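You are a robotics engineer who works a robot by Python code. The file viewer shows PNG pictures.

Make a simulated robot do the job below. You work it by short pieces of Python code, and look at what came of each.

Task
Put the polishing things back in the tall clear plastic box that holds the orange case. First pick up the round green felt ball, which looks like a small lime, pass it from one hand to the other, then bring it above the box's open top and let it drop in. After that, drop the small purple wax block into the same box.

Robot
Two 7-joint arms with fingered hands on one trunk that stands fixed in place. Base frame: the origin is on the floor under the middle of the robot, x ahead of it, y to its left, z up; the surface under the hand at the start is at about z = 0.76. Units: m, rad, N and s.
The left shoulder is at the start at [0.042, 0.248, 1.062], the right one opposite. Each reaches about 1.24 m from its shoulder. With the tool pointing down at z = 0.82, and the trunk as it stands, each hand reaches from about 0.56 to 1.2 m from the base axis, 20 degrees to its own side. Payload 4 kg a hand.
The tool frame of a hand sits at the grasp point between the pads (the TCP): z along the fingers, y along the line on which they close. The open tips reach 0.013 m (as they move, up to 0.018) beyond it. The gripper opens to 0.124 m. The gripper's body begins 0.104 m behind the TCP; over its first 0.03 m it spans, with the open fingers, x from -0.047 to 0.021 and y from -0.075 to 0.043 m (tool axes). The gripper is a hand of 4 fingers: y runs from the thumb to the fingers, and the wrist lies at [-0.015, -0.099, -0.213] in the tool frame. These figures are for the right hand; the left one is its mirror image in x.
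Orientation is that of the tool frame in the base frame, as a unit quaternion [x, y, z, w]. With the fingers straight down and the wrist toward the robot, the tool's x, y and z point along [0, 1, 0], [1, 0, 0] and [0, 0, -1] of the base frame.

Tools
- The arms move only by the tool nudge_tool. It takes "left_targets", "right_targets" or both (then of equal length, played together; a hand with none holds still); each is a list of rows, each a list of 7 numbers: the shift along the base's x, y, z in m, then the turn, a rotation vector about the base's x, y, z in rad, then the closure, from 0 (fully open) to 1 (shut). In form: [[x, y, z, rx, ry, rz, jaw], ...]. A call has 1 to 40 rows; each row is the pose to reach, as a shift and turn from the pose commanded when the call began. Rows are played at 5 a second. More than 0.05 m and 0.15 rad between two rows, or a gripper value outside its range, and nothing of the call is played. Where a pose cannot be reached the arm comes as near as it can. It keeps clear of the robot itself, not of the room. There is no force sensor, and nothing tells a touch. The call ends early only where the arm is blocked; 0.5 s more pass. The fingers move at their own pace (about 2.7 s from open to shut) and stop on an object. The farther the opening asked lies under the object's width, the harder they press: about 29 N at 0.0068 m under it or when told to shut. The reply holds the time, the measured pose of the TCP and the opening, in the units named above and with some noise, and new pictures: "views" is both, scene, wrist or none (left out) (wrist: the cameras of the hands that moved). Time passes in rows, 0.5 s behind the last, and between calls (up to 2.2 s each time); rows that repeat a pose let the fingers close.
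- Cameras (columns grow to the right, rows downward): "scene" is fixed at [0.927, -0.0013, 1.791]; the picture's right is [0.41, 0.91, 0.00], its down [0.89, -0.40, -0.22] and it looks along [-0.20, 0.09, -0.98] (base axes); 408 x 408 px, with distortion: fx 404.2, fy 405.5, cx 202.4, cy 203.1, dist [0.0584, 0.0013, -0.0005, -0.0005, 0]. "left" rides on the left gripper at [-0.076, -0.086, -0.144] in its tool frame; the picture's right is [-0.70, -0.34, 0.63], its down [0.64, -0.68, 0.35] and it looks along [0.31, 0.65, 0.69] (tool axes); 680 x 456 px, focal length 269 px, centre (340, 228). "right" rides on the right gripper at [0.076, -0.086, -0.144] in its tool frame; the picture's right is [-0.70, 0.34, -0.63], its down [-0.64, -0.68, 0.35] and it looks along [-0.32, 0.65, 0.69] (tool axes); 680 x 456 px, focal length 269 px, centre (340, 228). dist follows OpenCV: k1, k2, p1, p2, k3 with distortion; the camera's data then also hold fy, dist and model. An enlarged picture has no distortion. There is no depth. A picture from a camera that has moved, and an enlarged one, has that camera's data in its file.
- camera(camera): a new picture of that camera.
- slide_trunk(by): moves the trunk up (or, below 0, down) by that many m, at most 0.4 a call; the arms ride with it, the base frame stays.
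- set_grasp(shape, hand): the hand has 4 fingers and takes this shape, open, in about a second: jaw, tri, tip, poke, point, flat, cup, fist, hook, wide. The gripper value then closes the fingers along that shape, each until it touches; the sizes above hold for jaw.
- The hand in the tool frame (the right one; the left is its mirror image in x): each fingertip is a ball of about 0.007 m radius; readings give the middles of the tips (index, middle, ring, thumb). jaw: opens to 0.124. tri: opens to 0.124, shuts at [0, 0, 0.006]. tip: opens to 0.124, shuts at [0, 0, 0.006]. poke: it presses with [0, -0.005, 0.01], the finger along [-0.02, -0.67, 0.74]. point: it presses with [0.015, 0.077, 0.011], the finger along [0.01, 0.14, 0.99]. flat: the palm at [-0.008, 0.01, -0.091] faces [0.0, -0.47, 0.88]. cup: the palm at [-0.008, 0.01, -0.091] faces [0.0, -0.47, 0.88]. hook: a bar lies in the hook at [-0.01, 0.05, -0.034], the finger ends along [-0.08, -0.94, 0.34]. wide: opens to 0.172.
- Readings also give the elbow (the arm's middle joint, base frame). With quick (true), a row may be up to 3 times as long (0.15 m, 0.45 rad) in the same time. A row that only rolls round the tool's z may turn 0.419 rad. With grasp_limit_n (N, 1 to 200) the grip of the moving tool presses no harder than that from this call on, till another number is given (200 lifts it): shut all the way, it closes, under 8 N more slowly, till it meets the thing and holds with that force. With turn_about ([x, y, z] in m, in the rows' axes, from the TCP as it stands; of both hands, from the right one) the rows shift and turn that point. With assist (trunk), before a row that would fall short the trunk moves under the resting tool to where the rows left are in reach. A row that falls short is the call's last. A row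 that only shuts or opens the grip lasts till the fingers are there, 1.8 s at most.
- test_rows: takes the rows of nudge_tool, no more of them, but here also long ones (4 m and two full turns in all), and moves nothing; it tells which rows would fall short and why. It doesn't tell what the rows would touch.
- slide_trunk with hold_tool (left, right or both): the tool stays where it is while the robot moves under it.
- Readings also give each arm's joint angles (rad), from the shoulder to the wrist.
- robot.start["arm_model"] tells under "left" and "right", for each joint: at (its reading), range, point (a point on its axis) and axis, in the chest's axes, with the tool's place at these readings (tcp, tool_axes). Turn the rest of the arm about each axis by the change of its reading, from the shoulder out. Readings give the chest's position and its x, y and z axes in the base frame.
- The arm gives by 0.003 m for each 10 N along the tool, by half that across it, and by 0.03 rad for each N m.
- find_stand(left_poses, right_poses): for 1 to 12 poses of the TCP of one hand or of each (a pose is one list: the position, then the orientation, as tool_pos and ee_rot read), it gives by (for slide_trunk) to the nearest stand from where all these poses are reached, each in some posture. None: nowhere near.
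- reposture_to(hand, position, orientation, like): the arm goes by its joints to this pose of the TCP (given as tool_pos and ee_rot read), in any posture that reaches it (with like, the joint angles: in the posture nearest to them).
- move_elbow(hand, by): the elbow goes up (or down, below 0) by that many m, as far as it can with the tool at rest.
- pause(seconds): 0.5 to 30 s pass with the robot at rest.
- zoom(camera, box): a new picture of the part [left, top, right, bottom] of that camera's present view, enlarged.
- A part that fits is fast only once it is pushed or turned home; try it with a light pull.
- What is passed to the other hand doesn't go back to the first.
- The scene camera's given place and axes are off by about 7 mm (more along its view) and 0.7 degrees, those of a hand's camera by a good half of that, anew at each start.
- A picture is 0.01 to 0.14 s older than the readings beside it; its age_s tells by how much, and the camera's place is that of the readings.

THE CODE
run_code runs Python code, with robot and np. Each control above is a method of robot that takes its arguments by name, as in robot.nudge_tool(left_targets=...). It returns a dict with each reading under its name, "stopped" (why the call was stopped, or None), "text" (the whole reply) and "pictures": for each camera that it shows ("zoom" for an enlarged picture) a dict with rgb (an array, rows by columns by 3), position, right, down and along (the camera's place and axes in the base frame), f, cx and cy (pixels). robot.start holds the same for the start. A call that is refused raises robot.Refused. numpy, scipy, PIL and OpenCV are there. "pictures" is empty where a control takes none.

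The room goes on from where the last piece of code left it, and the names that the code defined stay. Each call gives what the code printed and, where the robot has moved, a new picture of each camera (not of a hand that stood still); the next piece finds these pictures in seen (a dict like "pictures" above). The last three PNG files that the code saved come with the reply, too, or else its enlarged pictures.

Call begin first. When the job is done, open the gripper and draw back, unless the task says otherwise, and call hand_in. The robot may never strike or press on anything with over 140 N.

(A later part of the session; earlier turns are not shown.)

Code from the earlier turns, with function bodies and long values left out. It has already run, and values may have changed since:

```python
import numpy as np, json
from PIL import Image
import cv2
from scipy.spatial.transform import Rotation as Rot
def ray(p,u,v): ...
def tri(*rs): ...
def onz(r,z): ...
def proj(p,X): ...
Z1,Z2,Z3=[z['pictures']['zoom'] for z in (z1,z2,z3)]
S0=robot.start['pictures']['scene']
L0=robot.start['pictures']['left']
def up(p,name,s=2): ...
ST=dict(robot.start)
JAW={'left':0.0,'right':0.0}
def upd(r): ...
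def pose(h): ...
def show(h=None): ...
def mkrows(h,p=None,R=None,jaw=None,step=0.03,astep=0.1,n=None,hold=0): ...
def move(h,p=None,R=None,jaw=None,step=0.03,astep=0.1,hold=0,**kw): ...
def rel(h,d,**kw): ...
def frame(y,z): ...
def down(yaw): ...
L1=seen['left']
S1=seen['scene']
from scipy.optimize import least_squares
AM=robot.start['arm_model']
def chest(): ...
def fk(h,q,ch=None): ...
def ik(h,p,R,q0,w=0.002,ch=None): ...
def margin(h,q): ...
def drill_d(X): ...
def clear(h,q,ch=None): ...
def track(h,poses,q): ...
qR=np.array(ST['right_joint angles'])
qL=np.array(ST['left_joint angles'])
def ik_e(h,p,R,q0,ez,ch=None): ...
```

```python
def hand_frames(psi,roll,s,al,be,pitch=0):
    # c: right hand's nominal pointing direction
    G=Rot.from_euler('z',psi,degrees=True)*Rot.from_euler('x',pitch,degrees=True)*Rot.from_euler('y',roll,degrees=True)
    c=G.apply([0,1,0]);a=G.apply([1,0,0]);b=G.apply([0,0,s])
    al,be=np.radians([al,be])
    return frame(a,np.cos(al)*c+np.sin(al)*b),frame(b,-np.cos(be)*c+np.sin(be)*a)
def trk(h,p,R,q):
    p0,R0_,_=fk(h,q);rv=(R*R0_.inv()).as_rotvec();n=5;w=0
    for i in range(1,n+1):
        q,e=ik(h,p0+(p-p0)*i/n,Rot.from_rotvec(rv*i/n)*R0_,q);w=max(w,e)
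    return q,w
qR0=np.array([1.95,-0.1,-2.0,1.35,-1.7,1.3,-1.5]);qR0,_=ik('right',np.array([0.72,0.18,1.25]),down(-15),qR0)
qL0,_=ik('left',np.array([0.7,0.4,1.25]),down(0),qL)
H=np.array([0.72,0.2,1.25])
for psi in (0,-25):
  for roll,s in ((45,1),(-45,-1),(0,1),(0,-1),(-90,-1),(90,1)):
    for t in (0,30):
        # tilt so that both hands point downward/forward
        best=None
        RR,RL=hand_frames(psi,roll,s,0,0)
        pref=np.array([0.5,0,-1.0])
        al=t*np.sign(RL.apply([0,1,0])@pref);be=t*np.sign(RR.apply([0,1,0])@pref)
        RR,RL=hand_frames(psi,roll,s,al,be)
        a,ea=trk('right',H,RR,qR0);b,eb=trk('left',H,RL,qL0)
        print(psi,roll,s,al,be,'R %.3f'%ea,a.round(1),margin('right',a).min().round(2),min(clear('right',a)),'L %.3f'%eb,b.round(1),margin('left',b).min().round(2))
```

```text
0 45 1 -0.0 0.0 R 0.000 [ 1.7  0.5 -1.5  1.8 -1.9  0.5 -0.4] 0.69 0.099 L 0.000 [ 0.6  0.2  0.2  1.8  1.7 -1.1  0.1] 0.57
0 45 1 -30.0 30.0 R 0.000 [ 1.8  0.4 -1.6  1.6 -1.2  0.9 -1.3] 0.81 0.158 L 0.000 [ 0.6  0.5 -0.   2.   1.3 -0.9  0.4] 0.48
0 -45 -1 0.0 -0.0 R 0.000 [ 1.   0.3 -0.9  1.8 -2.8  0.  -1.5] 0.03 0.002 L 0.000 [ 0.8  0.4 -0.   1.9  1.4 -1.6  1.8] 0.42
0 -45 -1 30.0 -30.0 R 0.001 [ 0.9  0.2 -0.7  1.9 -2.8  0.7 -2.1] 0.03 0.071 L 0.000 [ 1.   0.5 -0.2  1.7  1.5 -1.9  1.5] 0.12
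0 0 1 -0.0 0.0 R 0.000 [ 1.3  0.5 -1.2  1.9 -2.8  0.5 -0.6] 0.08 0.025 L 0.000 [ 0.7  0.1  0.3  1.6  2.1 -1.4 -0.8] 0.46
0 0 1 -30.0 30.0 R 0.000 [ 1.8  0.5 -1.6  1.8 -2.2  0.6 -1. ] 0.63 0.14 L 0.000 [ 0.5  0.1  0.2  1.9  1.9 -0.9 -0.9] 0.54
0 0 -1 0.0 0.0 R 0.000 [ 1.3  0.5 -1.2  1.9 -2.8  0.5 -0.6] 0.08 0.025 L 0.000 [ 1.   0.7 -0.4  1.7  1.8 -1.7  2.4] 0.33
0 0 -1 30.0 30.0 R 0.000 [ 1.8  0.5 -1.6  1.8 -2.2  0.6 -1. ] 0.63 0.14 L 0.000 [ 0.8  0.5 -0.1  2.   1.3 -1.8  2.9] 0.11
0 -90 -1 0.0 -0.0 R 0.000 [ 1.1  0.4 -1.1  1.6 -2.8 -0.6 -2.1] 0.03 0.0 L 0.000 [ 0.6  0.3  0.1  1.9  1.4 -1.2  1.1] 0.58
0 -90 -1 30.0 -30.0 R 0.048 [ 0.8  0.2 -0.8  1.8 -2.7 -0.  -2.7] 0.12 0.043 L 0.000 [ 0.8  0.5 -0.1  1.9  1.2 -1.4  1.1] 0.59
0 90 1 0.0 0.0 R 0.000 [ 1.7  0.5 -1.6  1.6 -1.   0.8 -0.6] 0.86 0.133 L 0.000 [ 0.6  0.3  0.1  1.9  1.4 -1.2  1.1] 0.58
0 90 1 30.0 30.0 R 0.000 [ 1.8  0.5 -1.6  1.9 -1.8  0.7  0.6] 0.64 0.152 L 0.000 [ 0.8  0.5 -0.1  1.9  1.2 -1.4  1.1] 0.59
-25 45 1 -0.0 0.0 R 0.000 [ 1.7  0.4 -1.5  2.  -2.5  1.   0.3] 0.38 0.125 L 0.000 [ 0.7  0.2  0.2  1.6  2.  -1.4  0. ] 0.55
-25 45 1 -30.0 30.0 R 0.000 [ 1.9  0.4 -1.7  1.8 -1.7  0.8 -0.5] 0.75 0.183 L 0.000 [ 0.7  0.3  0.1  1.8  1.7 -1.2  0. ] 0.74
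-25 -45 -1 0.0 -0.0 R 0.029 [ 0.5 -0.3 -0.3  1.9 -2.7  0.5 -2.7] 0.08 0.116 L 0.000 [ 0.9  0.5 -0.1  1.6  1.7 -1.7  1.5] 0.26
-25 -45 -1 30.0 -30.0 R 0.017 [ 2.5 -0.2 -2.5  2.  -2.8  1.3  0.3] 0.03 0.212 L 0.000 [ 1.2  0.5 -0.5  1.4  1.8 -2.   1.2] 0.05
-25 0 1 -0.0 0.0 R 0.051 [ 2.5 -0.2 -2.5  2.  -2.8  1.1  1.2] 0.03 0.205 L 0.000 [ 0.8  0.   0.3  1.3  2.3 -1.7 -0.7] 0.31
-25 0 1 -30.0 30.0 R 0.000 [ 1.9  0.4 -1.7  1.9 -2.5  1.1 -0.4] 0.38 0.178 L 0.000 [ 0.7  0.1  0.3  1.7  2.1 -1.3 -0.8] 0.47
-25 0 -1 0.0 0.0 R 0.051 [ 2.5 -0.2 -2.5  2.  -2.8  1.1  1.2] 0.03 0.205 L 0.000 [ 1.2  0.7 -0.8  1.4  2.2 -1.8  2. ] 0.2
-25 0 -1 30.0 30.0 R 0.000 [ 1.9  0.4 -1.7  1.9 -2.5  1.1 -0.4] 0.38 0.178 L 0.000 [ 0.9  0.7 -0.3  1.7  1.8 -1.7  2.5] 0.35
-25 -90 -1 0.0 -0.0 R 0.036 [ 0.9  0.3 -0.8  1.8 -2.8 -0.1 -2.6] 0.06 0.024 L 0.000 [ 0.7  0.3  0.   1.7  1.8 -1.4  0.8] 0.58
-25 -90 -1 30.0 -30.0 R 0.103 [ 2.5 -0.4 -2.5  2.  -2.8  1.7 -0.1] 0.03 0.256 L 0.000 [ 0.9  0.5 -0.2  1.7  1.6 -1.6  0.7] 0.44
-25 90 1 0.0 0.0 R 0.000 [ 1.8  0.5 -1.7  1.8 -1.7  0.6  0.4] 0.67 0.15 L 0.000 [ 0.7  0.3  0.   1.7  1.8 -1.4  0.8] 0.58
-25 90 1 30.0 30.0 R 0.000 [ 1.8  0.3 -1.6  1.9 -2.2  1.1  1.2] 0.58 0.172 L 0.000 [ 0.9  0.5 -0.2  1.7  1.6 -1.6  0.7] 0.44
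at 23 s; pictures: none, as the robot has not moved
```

```python
RRh,RLh=hand_frames(0,45,1,-30,30)
print(RRh.as_matrix().T,RLh.as_matrix().T,sep='\n')
print('lamp',tri(ray(L0,120,385),ray(L1,226,381)))
print('socket strip',tri(ray(L0,374,232),ray(L1,413,252)))
print('clamp jaw',tri(ray(L0,412,292),ray(L1,462,309)))
print('ball',tri(ray(L0,489.5,209.5),ray(L1,514.5,248)))
print('rotary tool top',tri(ray(S1,167,337),ray(L1,594,47)))
# dense-ish tarp check by feature matching L0/L1
g0=cv2.cvtColor(L0['rgb'],cv2.COLOR_RGB2GRAY);g1=cv2.cvtColor(L1['rgb'],cv2.COLOR_RGB2GRAY)
cl=cv2.createCLAHE(4,(4,4));sift=cv2.SIFT_create(contrastThreshold=0.01)
def match(A,B,ratio=0.75,maxres=0.003):
    ga=cl.apply(cv2.cvtColor(A['rgb'],cv2.COLOR_RGB2GRAY));gb=cl.apply(cv2.cvtColor(B['rgb'],cv2.COLOR_RGB2GRAY))
    ka,da=sift.detectAndCompute(ga,None);kb,db=sift.detectAndCompute(gb,None)
    out=[]
    for m,n in cv2.BFMatcher().knnMatch(da,db,k=2):
        if m.distance<ratio*n.distance:
            u=ka[m.queryIdx].pt;v=kb[m.trainIdx].pt
            if np.hypot(u[0]-v[0],u[1]-v[1])<3: continue
            X,res=tri(ray(A,*u),ray(B,*v))
            if res[0]<maxres: out.append([*u,*v,*X,res[0]])
    return np.array(out)
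M=match(L0,L1)
print(len(M));print(M[(M[:,6]>0.95)][:,[0,1,4,5,6]].round(3))
track('left',[(np.array([0.66,0.5,1.3]),down(0)),(np.array([0.68,0.5,1.25]),RLh),(H,RLh)],np.array(ST['left_joint angles']))
```

```text
[[ 0.6124  0.5     0.6124]
 [ 0.7071  0.     -0.7071]
 [-0.3536  0.866  -0.3536]]
[[ 0.6124  0.5    -0.6124]
 [ 0.7071  0.      0.7071]
 [ 0.3536 -0.866  -0.3536]]
lamp (array([0.844 , 0.8007, 1.1242]), [0.0013, 0.0013])
socket strip (array([0.9638, 0.3981, 0.8387]), [0.0028, 0.0028])
clamp jaw (array([0.7469, 0.3532, 0.9867]), [0.0014, 0.0014])
ball (array([0.7993, 0.2252, 0.9262]), [0.0004, 0.0004])
rotary tool top (array([ 0.9748, -0.0905,  0.977 ]), [0.0057, 0.0057])
114
[[192.637 341.918   0.621   0.264   1.284]
 [285.51   25.056   1.058   0.255   1.176]
 [304.603 184.379   1.044   0.424   0.993]
 [385.174  87.124   1.081   0.198   0.985]
 [436.385  38.071   1.088   0.082   0.971]
 [452.441  80.377   0.999   0.124   0.955]
 [454.67  322.384   0.699   0.338   0.966]
 [460.332  46.932   1.045   0.075   0.955]
 [470.198  33.693   1.044   0.055   0.96 ]
 [472.286 280.977   0.726   0.296   0.96 ]
 [501.98  371.058   0.639   0.325   0.979]
 [501.98  371.058   0.639   0.325   0.979]
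 [521.326 399.936   0.618   0.328   0.958]
 [521.866  98.996   0.86    0.118   0.979]
 [561.809 330.812   0.647   0.263   0.964]
 [569.389 339.221   0.615   0.268   1.402]
 [569.701 329.798   0.646   0.257   0.96 ]
 [578.573 329.359   0.643   0.252   0.96 ]
 [586.918 233.536   0.704   0.187   0.958]
 [587.305 347.119   0.621   0.264   1.254]
 [595.618 279.629   0.669   0.212   0.953]
 [595.618 279.629   0.669   0.212   0.953]
 [603.077 279.704   0.666   0.208   0.953]
 [604.876 273.033   0.67    0.203   0.953]
 [618.136 283.202   0.658   0.203   0.956]
 [628.076 274.666   0.66    0.192   0.953]
 [673.12   79.471   0.608   0.289   1.315]]
left [0.66 0.5  1.3 ] err 0.0000 q [ 1.14  1.01 -0.36  1.84  1.13 -1.86  0.44] marg 0.15 elb [0.29 0.68 1.15] wr [0.56 0.52 1.51] clr [0.686, 0.668, 0.583] 0.47
left [0.68 0.5  1.25] err 0.0000 q [ 0.54  0.56  0.48  1.77  1.69 -1.26  0.01] marg 0.75 elb [0.26 0.54 0.89] wr [0.54 0.69 1.25] clr [0.671, 0.709, 0.577] 0.577
left [0.72 0.2  1.25] err 0.0000 q [ 0.58  0.29  0.1   2.04  1.2  -1.04  0.29] marg 0.48 elb [0.31 0.4  0.85] wr [0.58 0.39 1.25] clr [0.568, 0.47, 0.279] 0.279
at 23 s; pictures: none, as the robot has not moved
```

```python
VL=[]
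def snap(h,lst):
    r=upd(robot.camera(camera=h)) ; p=r['pictures'][h]; lst.append(p); return p
for p,yaw in [((0.72,0.28,1.10),0),((0.80,0.17,1.08),-40),((0.91,0.11,1.09),-50)]:
    r=move('left',p,down(yaw),hold=1);show('left')
    pic=snap('left',VL);up(pic,'vl%d.png'%len(VL))
```

```text
left pos [0.7194 0.2787 1.0995] q [ 0.708  0.707 -0.001  0.001] w 0.1207 elb [0.3377 0.6304 1.1067] 
   j [ 1.098  0.869 -0.803  1.991  0.904 -1.62   0.829]
left pos [0.8018 0.1701 1.079 ] q [0.906 0.422 0.    0.003] w 0.1207 elb [0.412  0.5456 1.0938] 
   j [ 1.15   0.661 -0.843  1.7    1.169 -1.389  0.124]
left pos [0.9091 0.1092 1.0894] q [ 0.94   0.342 -0.002  0.001] w 0.1207 elb [0.4807 0.4425 1.1271] 
   j [ 1.276  0.442 -0.881  1.304  1.246 -1.36  -0.194]
at 30 s; pictures: scene, left, vl1.png, vl2.png, vl3.png
```

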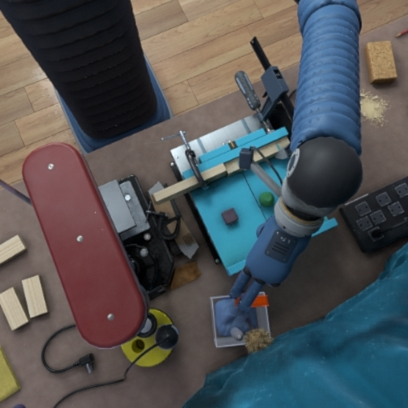

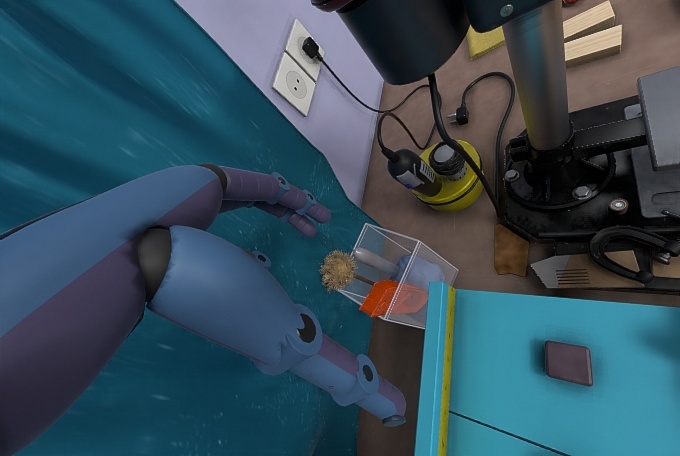

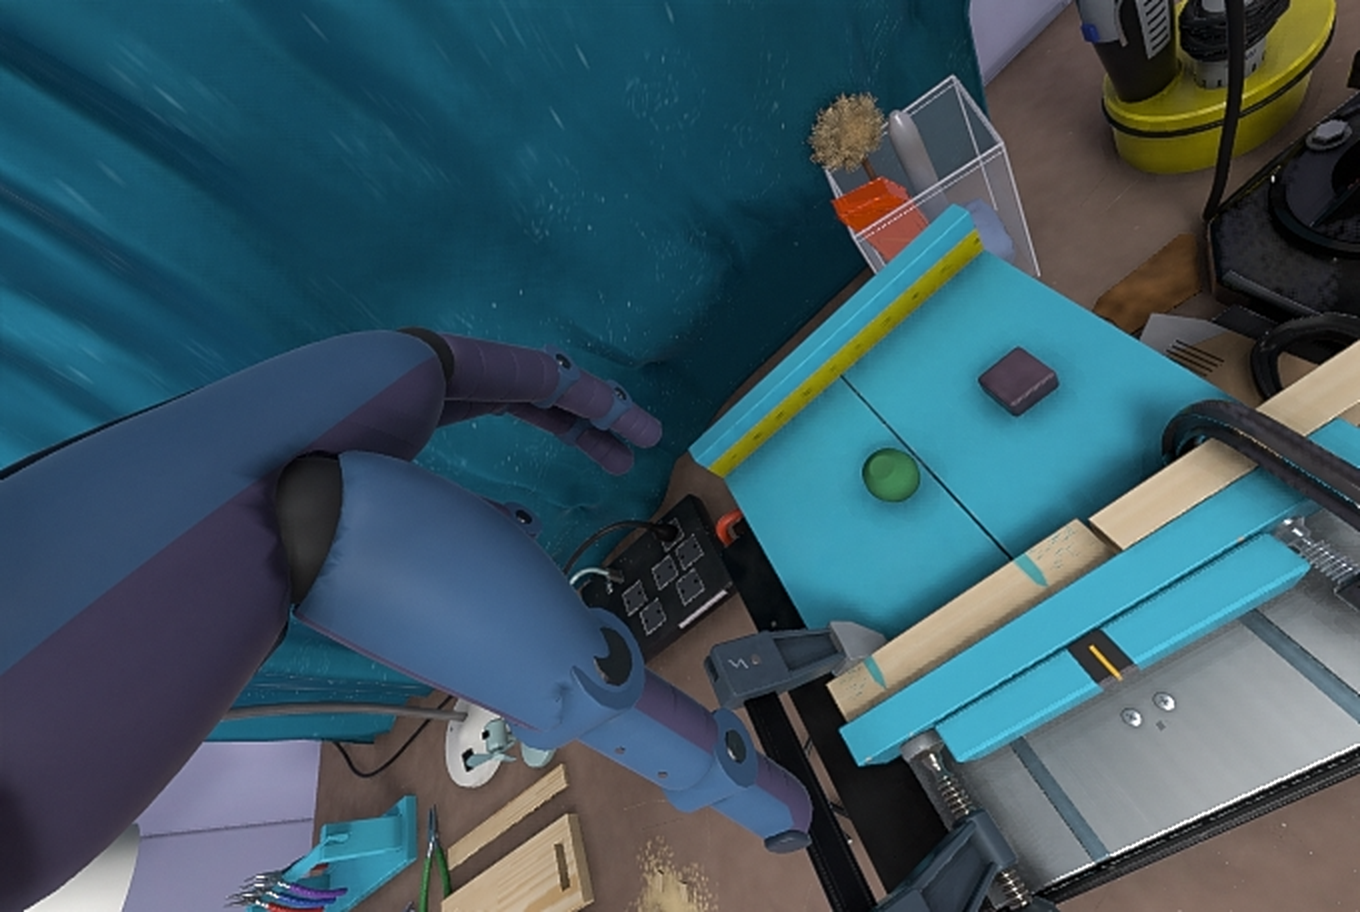

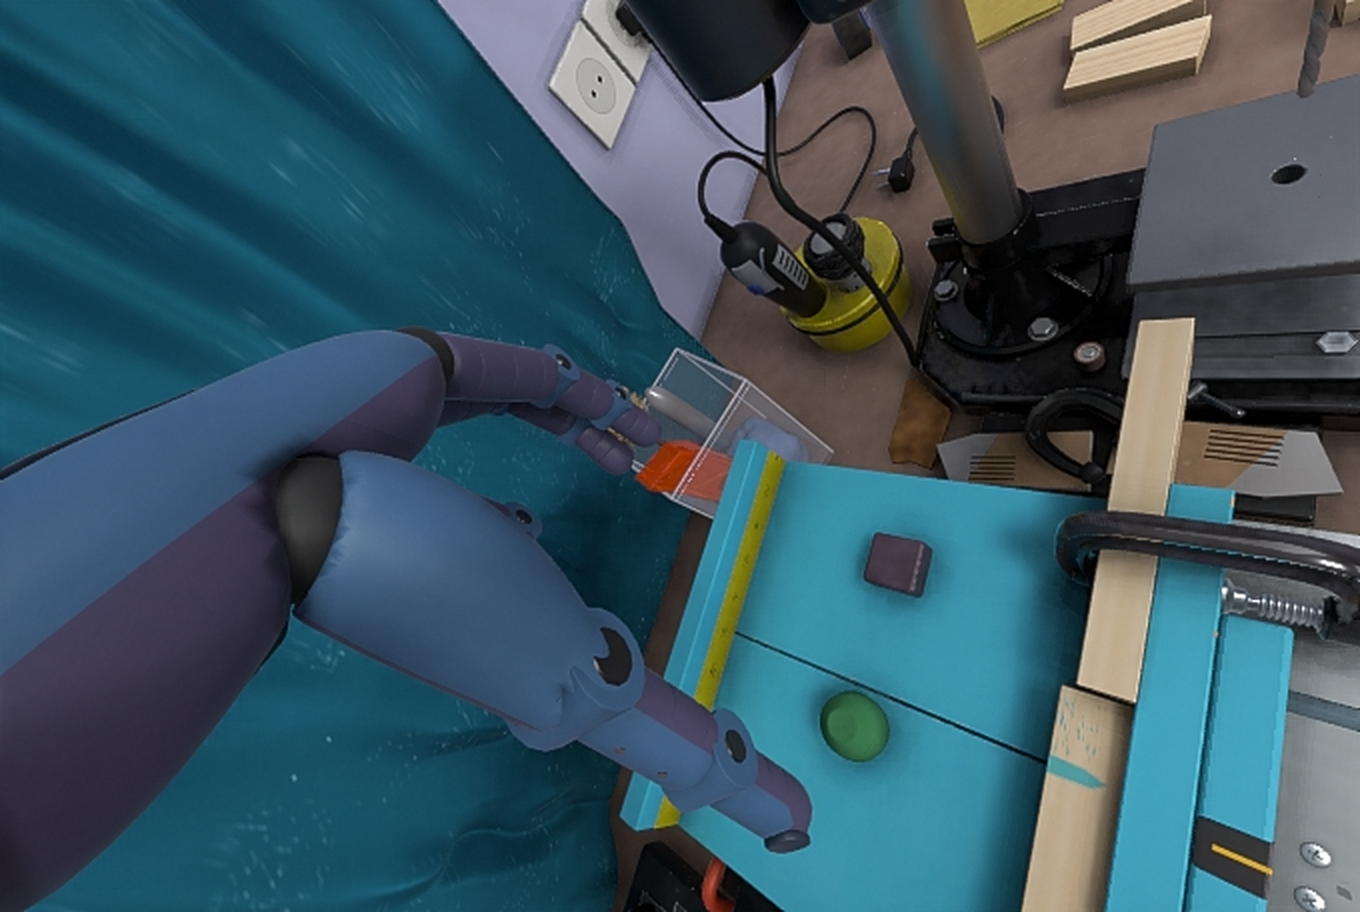

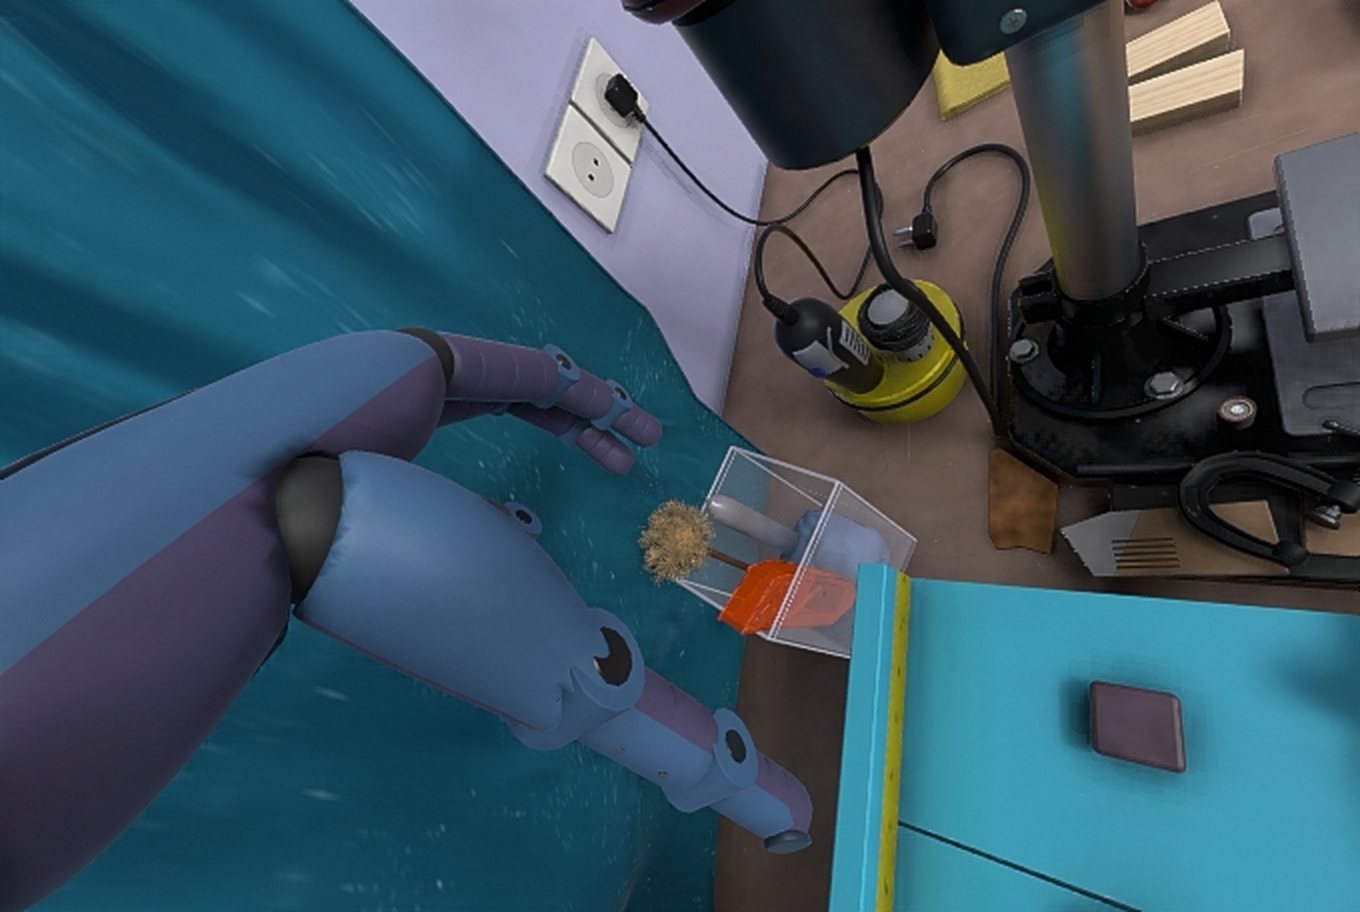

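```python
def adj(p,x):
    # x: shift (cam axes) and small turn (cam axes)
    C=np.stack([p['right'],p['down'],p['along']],1)
    C2=C@Rot.from_rotvec(x[3:6]).as_matrix()
    q=dict(p);q['position']=np.array(p['position'])+C@x[:3];q['right'],q['down'],q['along']=C2.T
    return q
V1,V2,V3=VL
CAM={'L0':(L0,'left'),'L1':(L1,'left'),'V1':(V1,'left'),'V2':(V2,'left'),'V3':(V3,'left'),'Z1':(Z1,'scene'),'Z2':(Z2,'scene'),'S0':(S0,'scene')}
def h2(**k): return {a:((np.array(b)/2) if a[0] in 'LV' else np.array(b,float)) for a,b in k.items()}
PT={'box_far-y':h2(L0=(1025,43),V1=(954,77),V2=(677,349),V3=(733,447),Z2=(108,315)),
'box_near-y':h2(L0=(1082,105),V1=(1003,144),V2=(748,381),V3=(838,483),Z2=(82,114)),
'box_near+y':h2(L0=(929,203),V1=(855,237),V2=(674,498),V3=(771,639),Z2=(303,94)),
'ball':h2(L0=(979,419),V1=(891,474),V2=(854,725),Z1=(220,179)),
'slot':h2(L0=(919,332),V1=(842,376),V2=(736,632),V3=(899,823)),
'slot2':h2(L0=(1108,490),V1=(1013,561),V2=(1047,763)),
'sledcorner':h2(L0=(1063,208),V1=(985,252),V2=(785,461),V3=(912,578)),
'block':h2(L0=(1107,324),V1=(1018,381),V2=(898,565),V3=(1137,726),Z1=(137,219)),
'f+y':h2(L0=(768,405),V1=(690,452),V2=(622,819),Z1=(380,237)),
'f-y':h2(L0=(1038,162),V1=(953,204),V2=(738,441),V3=(860,564),Z1=(135,351)),
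'brush':h2(L0=(918,98),V1=(847,132),V3=(677,541),Z2=(281,285)),
'tube':h2(L0=(968,78),V1=(897,112),V2=(648,394),V3=(710,505),Z2=(201,272)),
'boxbot':h2(V1=(1040,275),V2=(833,452),V3=(917,541)),
}
named=list(PT)
for a,b in [('L0','V1'),('V1','V2'),('V2','V3'),('L1','V1'),('L1','V2'),('V1','V3')]:
    M=match(CAM[a][0],CAM[b][0],0.7,0.003)
    M=M[(M[:,6]<1.05)&(M[:,6]>0.7)]
    print(a,b,len(M))
    for i,m in enumerate(M[np.random.RandomState(0).permutation(len(M))[:25]]): PT[f'{a}{b}{i}']={a:m[:2],b:m[2:4]}
def BA(PT,CAM,groups):
    def cams(x): return {k:adj(p,x[6*groups.index(g):6*groups.index(g)+6]) for k,(p,g) in CAM.items()}
    def f(x):
        C=cams(x);res=[]
        for n,o in PT.items():
            X,_=tri(*[ray(C[k],*uv) for k,uv in o.items()])
            for k,uv in o.items(): res+=list((proj(C[k],X)-uv)*(1/0.7 if C[k]['f']<450 else 1/2.0))
        for i,g in enumerate(groups):
            s=1 if g=='scene' else 0.55
            res+=list(x[6*i:6*i+3]/(0.005*s))+list(x[6*i+3:6*i+6]/(0.008*s))
        return np.array(res)
    s=least_squares(f,np.zeros(6*len(groups)),loss='soft_l1',x_scale=0.005,diff_step=None)
    print('rms',np.sqrt(np.mean(f(0*s.x)**2)),np.sqrt(np.mean(s.fun**2)))
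    return {g:s.x[6*i:6*i+6] for i,g in enumerate(groups)},cams(s.x)
CAL,C=BA(PT,CAM,['left','scene']);print(CAL)
P={}
for n in named:
    P[n],res=tri(*[ray(C[k],*uv) for k,uv in PT[n].items()]);print(n,P[n],res)
```

```text
L0 V1 79
V1 V2 16
V2 V3 14
L1 V1 65
L1 V2 10
V1 V3 4
rms 1.7095361236513136 0.7741361184924871
{'left': array([ 0.0016, -0.0065, -0.004 ,  0.019 ,  0.0117,  0.014 ]), 'scene': array([-0.0003,  0.0006,  0.008 ,  0.0016,  0.0026,  0.0301])}
box_far-y [ 1.0261 -0.0224  0.9318] [0.0006, 0.0009, 0.0009, 0.0004, 0.0003]
box_near-y [0.9367 0.0101 0.9319] [0.0003, 0.0004, 0.0004, 0.0018, 0.0026]
box_near+y [0.9741 0.1115 0.9313] [0.0013, 0.001, 0.0011, 0.0003, 0.001]
ball [0.8023 0.2102 0.9252] [0.0009, 0.0001, 0.0007, 0.0005]
slot [0.8997 0.1893 0.9092] [0.0004, 0.0007, 0.0006, 0.0004]
slot2 [0.7228 0.1929 0.9151] [0.002, 0.0005, 0.0023]
sledcorner [0.8993 0.0638 0.9068] [0.0004, 0.0013, 0.0018, 0.0004]
block [0.801  0.1214 0.92  ] [0.0006, 0.0006, 0.0002, 0.0003, 0.0006]
f+y [0.9171 0.3125 0.9468] [0.0015, 0.0018, 0.0006, 0.0011]
f-y [0.913  0.0645 0.9483] [0.0011, 0.0005, 0.002, 0.0007, 0.0023]
brush [1.046  0.0569 0.9548] [0.0013, 0.0008, 0.0013, 0.002]
tube [1.0257 0.0272 0.9482] [0.0018, 0.0022, 0.0022, 0.0015, 0.0005]
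boxbot [0.9369 0.0105 0.78  ] [0.0006, 0.0005, 0.0003]
at 30 s; pictures: none, as the robot has not moved
```

```python
for p,yaw in [((0.86,0.28,1.07),-90),((0.72,0.22,1.10),35),((0.70,0.53,1.12),-35)]:
    r=move('left',p,down(yaw),hold=1);show('left')
    pic=snap('left',VL);up(pic,'vl%d.png'%len(VL))
```

```text
left pos [0.8614 0.2803 1.0734] q [ 1.    -0.001  0.003  0.001] w 0.1207 elb [0.4399 0.5158 1.12  ] 
   j [ 1.23   0.595 -0.778  1.208  1.642 -1.67  -1.037]
left pos [0.7192 0.2208 1.099 ] q [ 0.461  0.887 -0.003  0.001] w 0.1207 elb [0.4091 0.5688 1.1407] 
   j [ 1.272  0.728 -1.033  1.965  0.766 -1.988  1.485]
left pos [0.7009 0.5307 1.1183] q [0.887 0.462 0.    0.002] w 0.1207 elb [0.179  0.7366 1.1966] 
   j [ 1.162  1.281 -0.873  1.726  1.632 -1.237 -0.222]
at 41 s; pictures: scene, left, vl4.png, vl5.png, vl6.png
```

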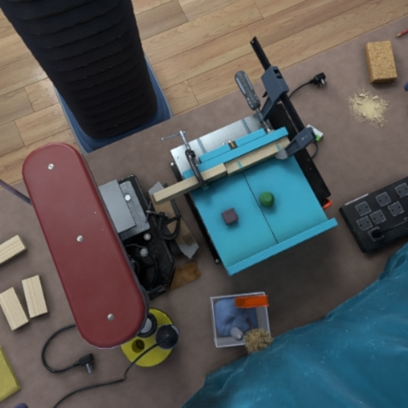

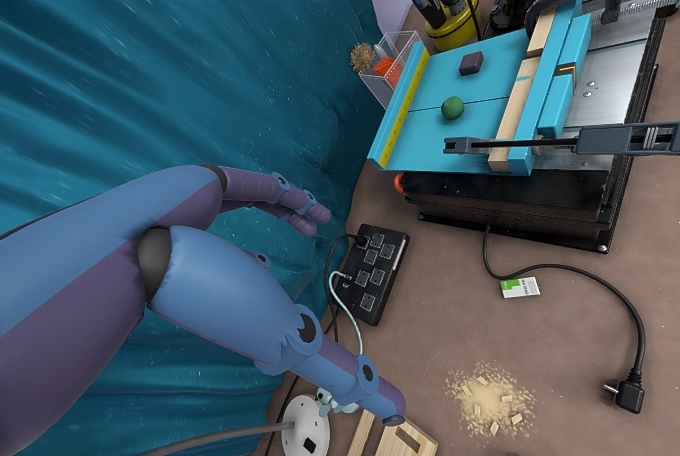

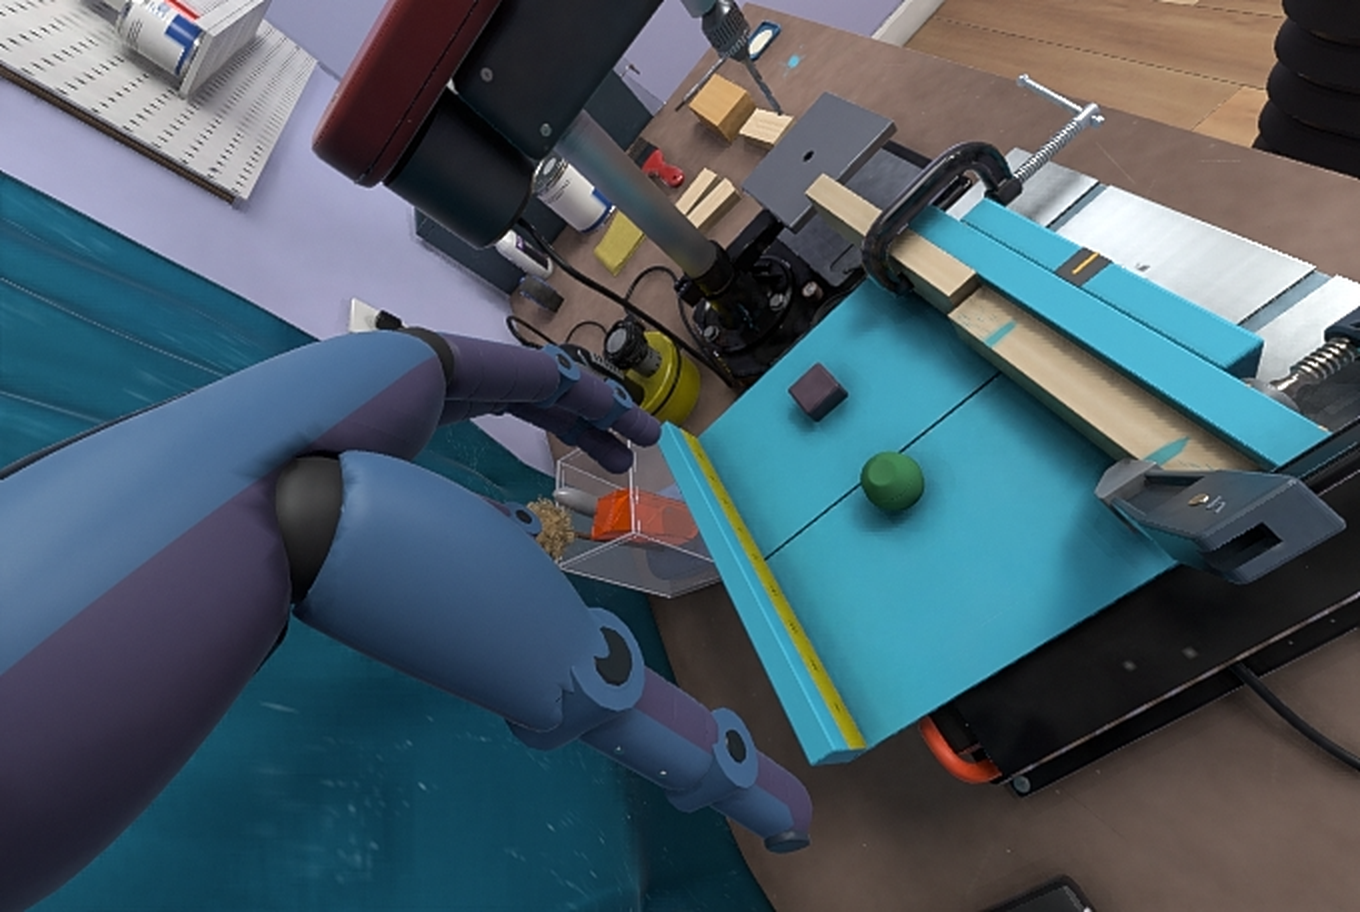

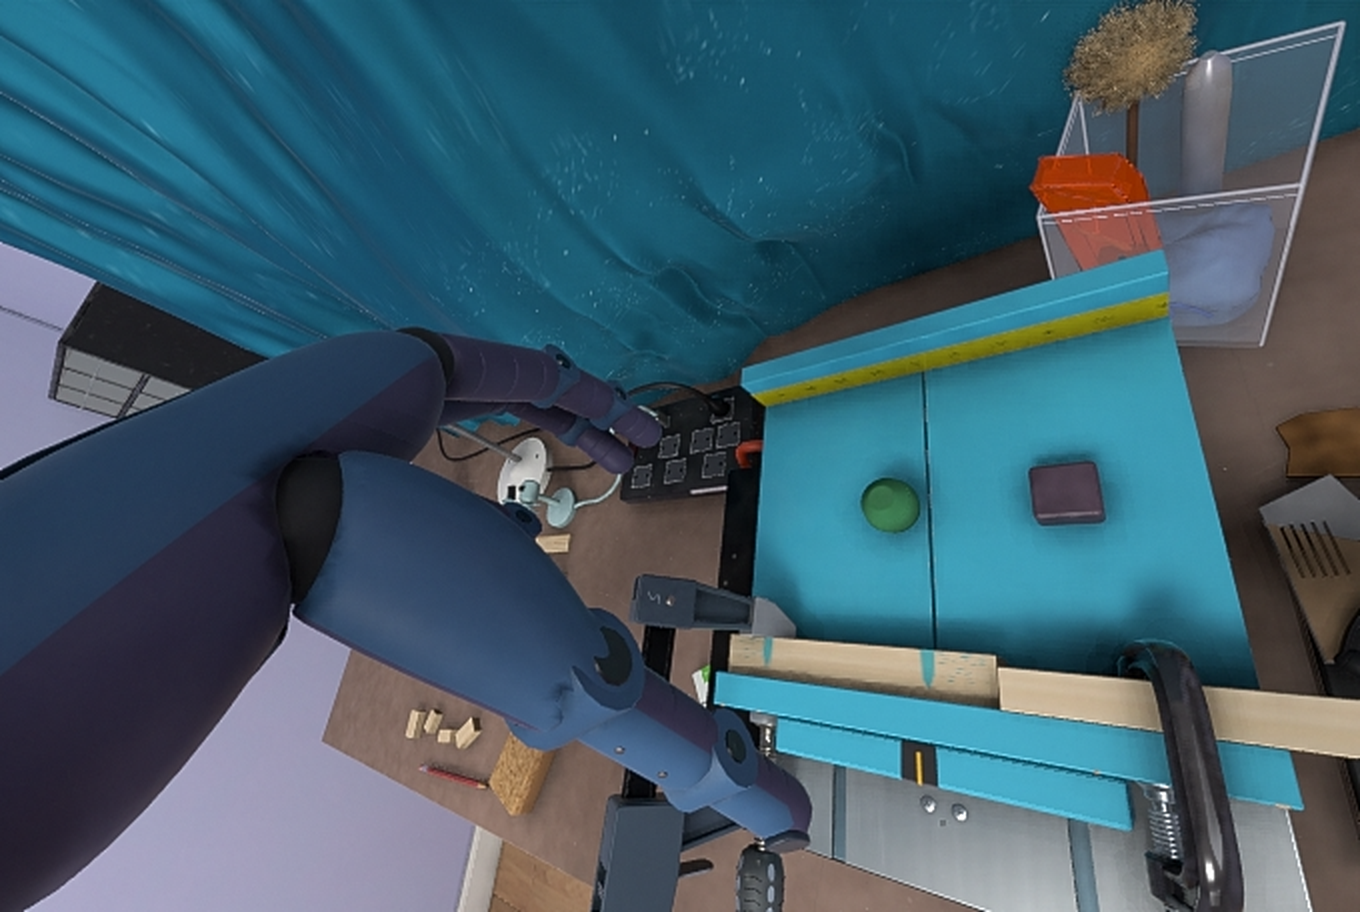

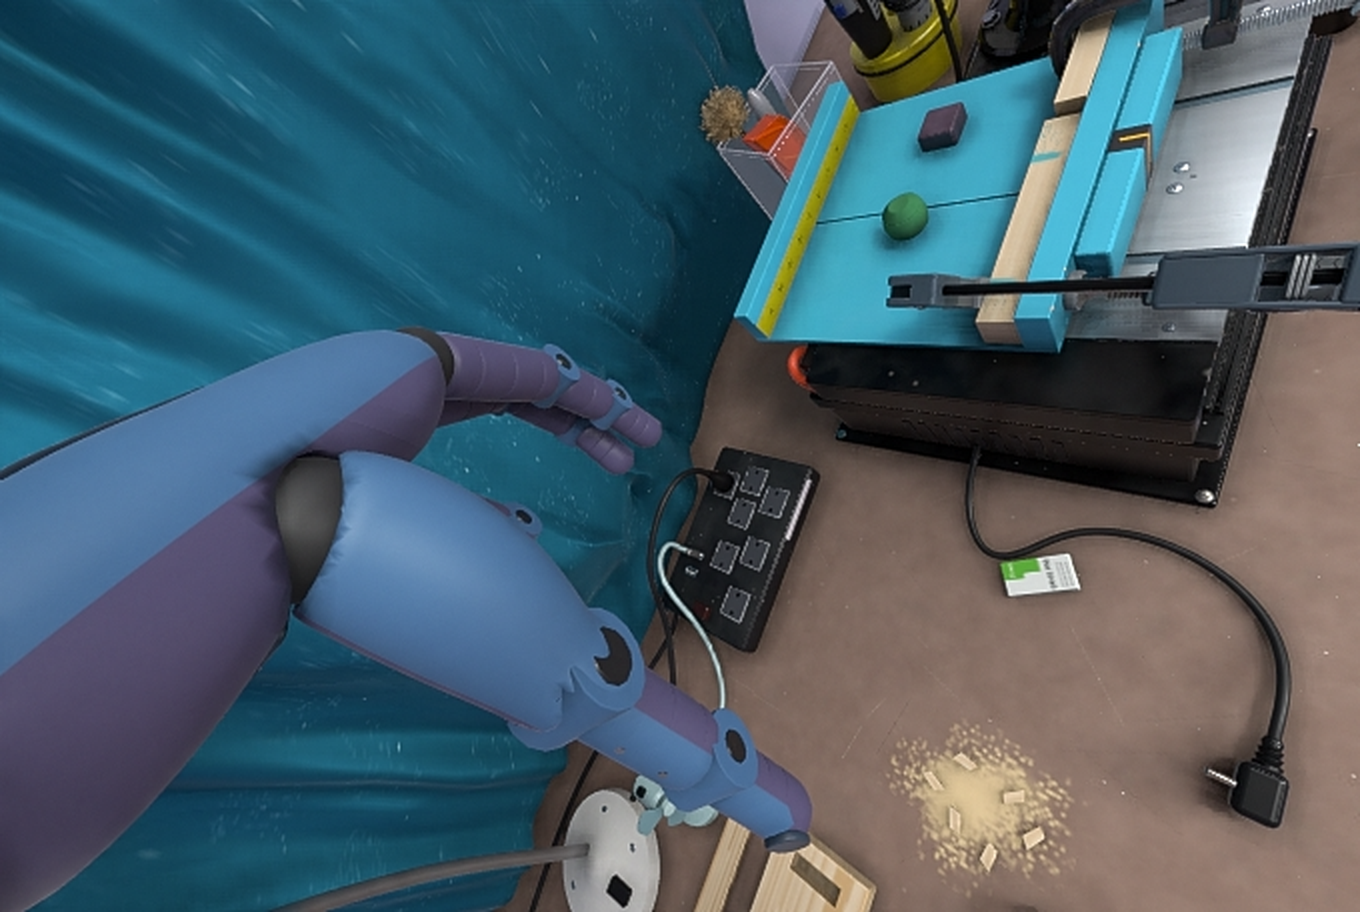

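```python
V4,V5,V6=VL[3:6]
CAM.update({'V4':(V4,'left'),'V5':(V5,'left'),'V6':(V6,'left')})
add={'box_far-y':h2(V5=(1343,22),V6=(771,65)),'box_near-y':h2(V5=(1303,185),V6=(833,63)),'box_near+y':h2(V4=(636,534),V5=(1040,215),V6=(770,153)),
'ball':h2(V4=(892,482),V5=(890,505),V6=(905,216)),'slot':h2(V4=(765,559),V5=(924,374),V6=(817,223)),'sledcorner':h2(V4=(699,437),V5=(1169,317),V6=(859,112)),
'block':h2(V4=(818,392),V5=(1067,493),V6=(942,127)),'f+y':h2(V4=(812,762),V5=(741,369),V6=(735,317)),'f-y':h2(V5=(1162,251),V6=(830,84)),'boxbot':h2(V5=(1264,345))}
for k in add: PT[k].update(add[k])
PT['screwA']=h2(V1=(1131,717),V2=(1311,899),V5=(929,804),V6=(1175,188))
PT['screwB']=h2(V1=(1164,702),V2=(1315,854),V5=(960,813),V6=(1182,167))
PT['box_far+y']=h2(V4=(557,567),V6=(717,146))
PT.pop('slot2')
named=[n for n in PT if n[0] not in 'LV']
PTn={n:PT[n] for n in named}
CAL,C=BA(PTn,CAM,['left','scene']);print(CAL)
for n in named:
    P[n],res=tri(*[ray(C[k],*uv) for k,uv in PT[n].items()]);print(n,P[n],res)
r=upd(robot.set_grasp(shape='tri',hand='right'));JAW['right']=0
r=move('right',(0.78,0.0,1.33),down(-5));show('right')
r=move('right',(0.77,0.2,1.22),down(-15),hold=1);show('right')
print(clear('right',ST['right_joint angles']))
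```

```text
rms 3.6927531992494327 1.0455238195542473
{'left': array([ 0.0019, -0.0025, -0.0082,  0.009 , -0.0009,  0.0011]), 'scene': array([0.0009, 0.0003, 0.0046, 0.0021, 0.0058, 0.0096])}
box_far-y [ 1.0302 -0.0134  0.9329] [0.0006, 0.0023, 0.0016, 0.0013, 0.0, 0.0002, 0.0022]
box_near-y [0.9403 0.0172 0.9311] [0.0, 0.0007, 0.0011, 0.0008, 0.0029, 0.0012, 0.0012]
box_near+y [0.9758 0.1199 0.9317] [0.0014, 0.0008, 0.0002, 0.0014, 0.001, 0.0015, 0.0025, 0.0009]
ball [0.8012 0.2165 0.9235] [0.0004, 0.0012, 0.0003, 0.0012, 0.0007, 0.0011, 0.0003]
slot [0.899  0.1971 0.9089] [0.0008, 0.0012, 0.0011, 0.0006, 0.0008, 0.0004, 0.0006]
sledcorner [0.8991 0.0716 0.9099] [0.0007, 0.0026, 0.0022, 0.0013, 0.0011, 0.0003, 0.0015]
block [0.8012 0.1266 0.9186] [0.0011, 0.0015, 0.0008, 0.0009, 0.0007, 0.0002, 0.0012, 0.0007]
f+y [0.9141 0.3215 0.9482] [0.0016, 0.0028, 0.0014, 0.0018, 0.0012, 0.0028, 0.0011]
f-y [0.9146 0.0715 0.9482] [0.0009, 0.0005, 0.0031, 0.0001, 0.0022, 0.0003, 0.0003]
brush [1.0485 0.0661 0.9553] [0.0015, 0.0011, 0.0014, 0.0022]
tube [1.0287 0.0362 0.9488] [0.0018, 0.0029, 0.0032, 0.0011, 0.0005]
boxbot [0.941  0.0175 0.778 ] [0.0013, 0.0016, 0.0008, 0.0003]
screwA [0.6402 0.2061 0.9021] [0.0012, 0.0006, 0.001, 0.0003]
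screwB [0.6399 0.1911 0.9022] [0.0015, 0.0007, 0.0008, 0.0004]
box_far+y [1.0586 0.0953 0.9396] [0.0006, 0.0006]
right pos [ 0.7814 -0.0024  1.3292] q [ 0.737  0.676 -0.004 -0.001] w 0.1236 elb [ 0.4848 -0.4214  1.3745] 
   j [ 1.827  0.407 -1.309  1.555 -1.962  1.702 -1.991]
right pos [0.7682 0.1999 1.2196] q [0.792 0.61  0.003 0.001] w 0.1236 elb [ 0.5261 -0.2473  1.3422] 
   j [ 1.758  0.068 -1.415  1.398 -2.093  1.745 -1.648]
[0.176, 0.169, 0.274]
at 46 s; pictures: scene, right
```

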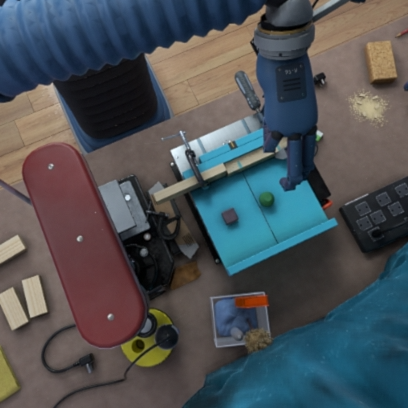

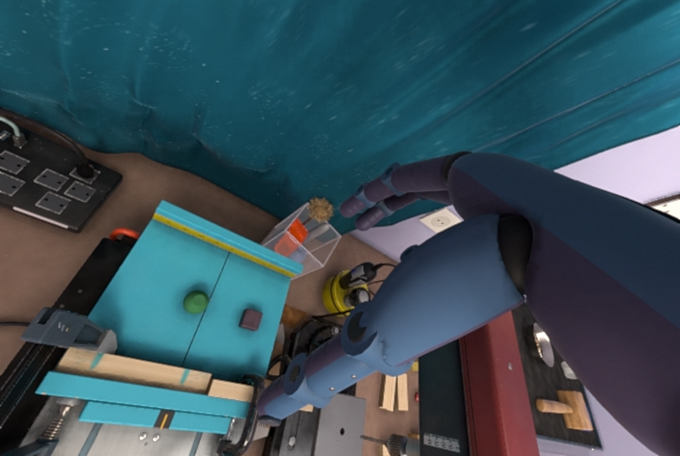

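```python
VR=[];snap('right',VR)
r=upd(robot.move_elbow(hand='right',by=0.16));show('right');print(clear('right',ST['right_joint angles']),ST['chest position'])
r=move('right',(0.79,0.216,1.12),down(-15),jaw=0.3);show('right');print(clear('right',ST['right_joint angles']))
snap('right',VR)
```

```text
right pos [0.7697 0.201  1.219 ] q [0.793 0.61  0.003 0.001] w 0.1236 elb [ 0.473  -0.2343  1.496 ] 
   j [ 2.098  0.04  -1.88   1.398 -1.672  1.389 -1.534]
[0.329, 0.276, 0.278] [-0.0212, 0.0074, 1.2481]
right pos [0.7893 0.2145 1.1209] q [0.795 0.607 0.001 0.001] w 0.0878 elb [ 0.4959 -0.2128  1.4407] 
   j [ 1.991 -0.003 -1.943  1.37  -1.756  1.325 -1.468]
[0.27, 0.206, 0.29]
at 49 s; pictures: scene, right
```

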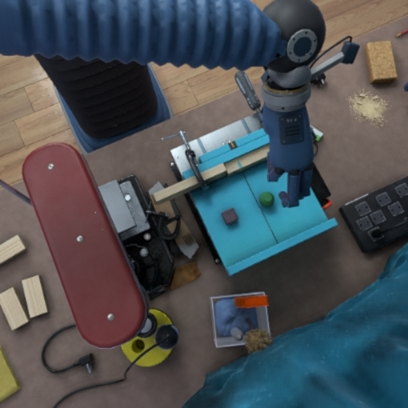

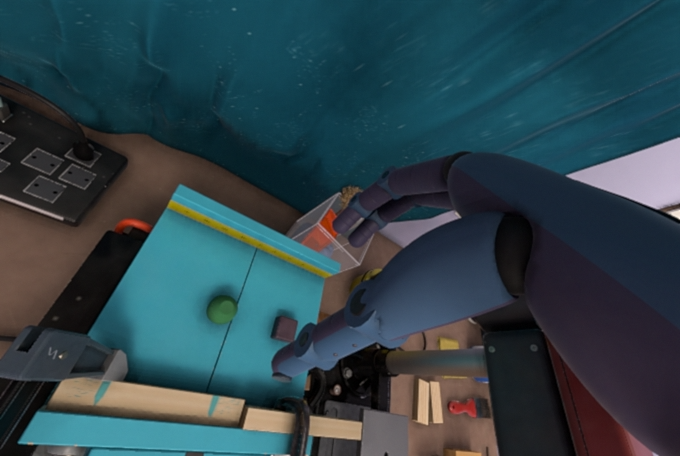

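```python
r=move('right',(0.801,0.2165,1.03),down(-15),jaw=0.45);show('right');print(clear('right',ST['right_joint angles']))
snap('right',VR)
r=upd(robot.move_elbow(hand='right',by=0.03));show('right');print(clear('right',ST['right_joint angles']))
r=move('right',(0.801,0.2165,0.975),down(-15),step=0.02,hold=1);show('right');print(clear('right',ST['right_joint angles']))
p=snap('right',VR);up(p,'a.png')
def zoomat(cam,X,half,name=None):
    p=robot.camera(camera=cam)['pictures'][cam];u,v=proj(p,X);H_,W_=p['rgb'].shape[:2]
    hw=half*W_/H_
    l=int(np.clip(u-hw,0,W_-2*hw));t=int(np.clip(v-half,0,H_-2*half))
    z=robot.zoom(camera=cam,box=[l,t,int(l+2*hw),int(t+2*half)])['pictures']['zoom']
    if name: up(z,name)
    return z
def tips(h):
    p,R=pose(h);return p+R.apply(np.array(ST[h+'_fingertips']))
ZL=zoomat('left',[0.801,0.2165,0.95],45,'b.png')
print(tips('right'));print('pred',[2*proj(adj(ZL,CAL['left']),t) for t in tips('right')], 2*proj(adj(ZL,CAL['left']),P['ball']))
```

```text
right pos [0.7998 0.2181 1.0317] q [ 0.793  0.61  -0.002 -0.002] w 0.0689 elb [ 0.5165 -0.2072  1.3785] 
   j [ 1.862 -0.017 -1.953  1.34  -1.868  1.293 -1.438]
[0.204, 0.136, 0.293]
right pos [0.8002 0.2177 1.0307] q [ 0.793  0.61  -0.002 -0.002] w 0.0689 elb [ 0.5107 -0.1901  1.4074] 
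   j [ 1.929 -0.045 -2.046  1.34  -1.782  1.22  -1.421]
[0.231, 0.153, 0.291]
right pos [0.8016 0.2168 0.9742] q [0.793 0.61  0.001 0.   ] w 0.0689 elb [ 0.5294 -0.2063  1.3283] 
   j [ 1.763 -0.01  -1.932  1.335 -1.981  1.3   -1.41 ]
[0.156, 0.085, 0.29]
[[0.8433 0.2147 0.9698]
 [0.8391 0.1982 0.9687]
 [0.7844 0.1956 1.0409]
 [0.7604 0.228  0.968 ]]
pred [array([355.1901, 482.5307]), array([417.4103, 392.6323]), array([ 574.6001, -127.4568]), array([863.4898, 466.7033])] [711.5518 649.274 ]
at 53 s; pictures: scene, right, a.png, b.png
```

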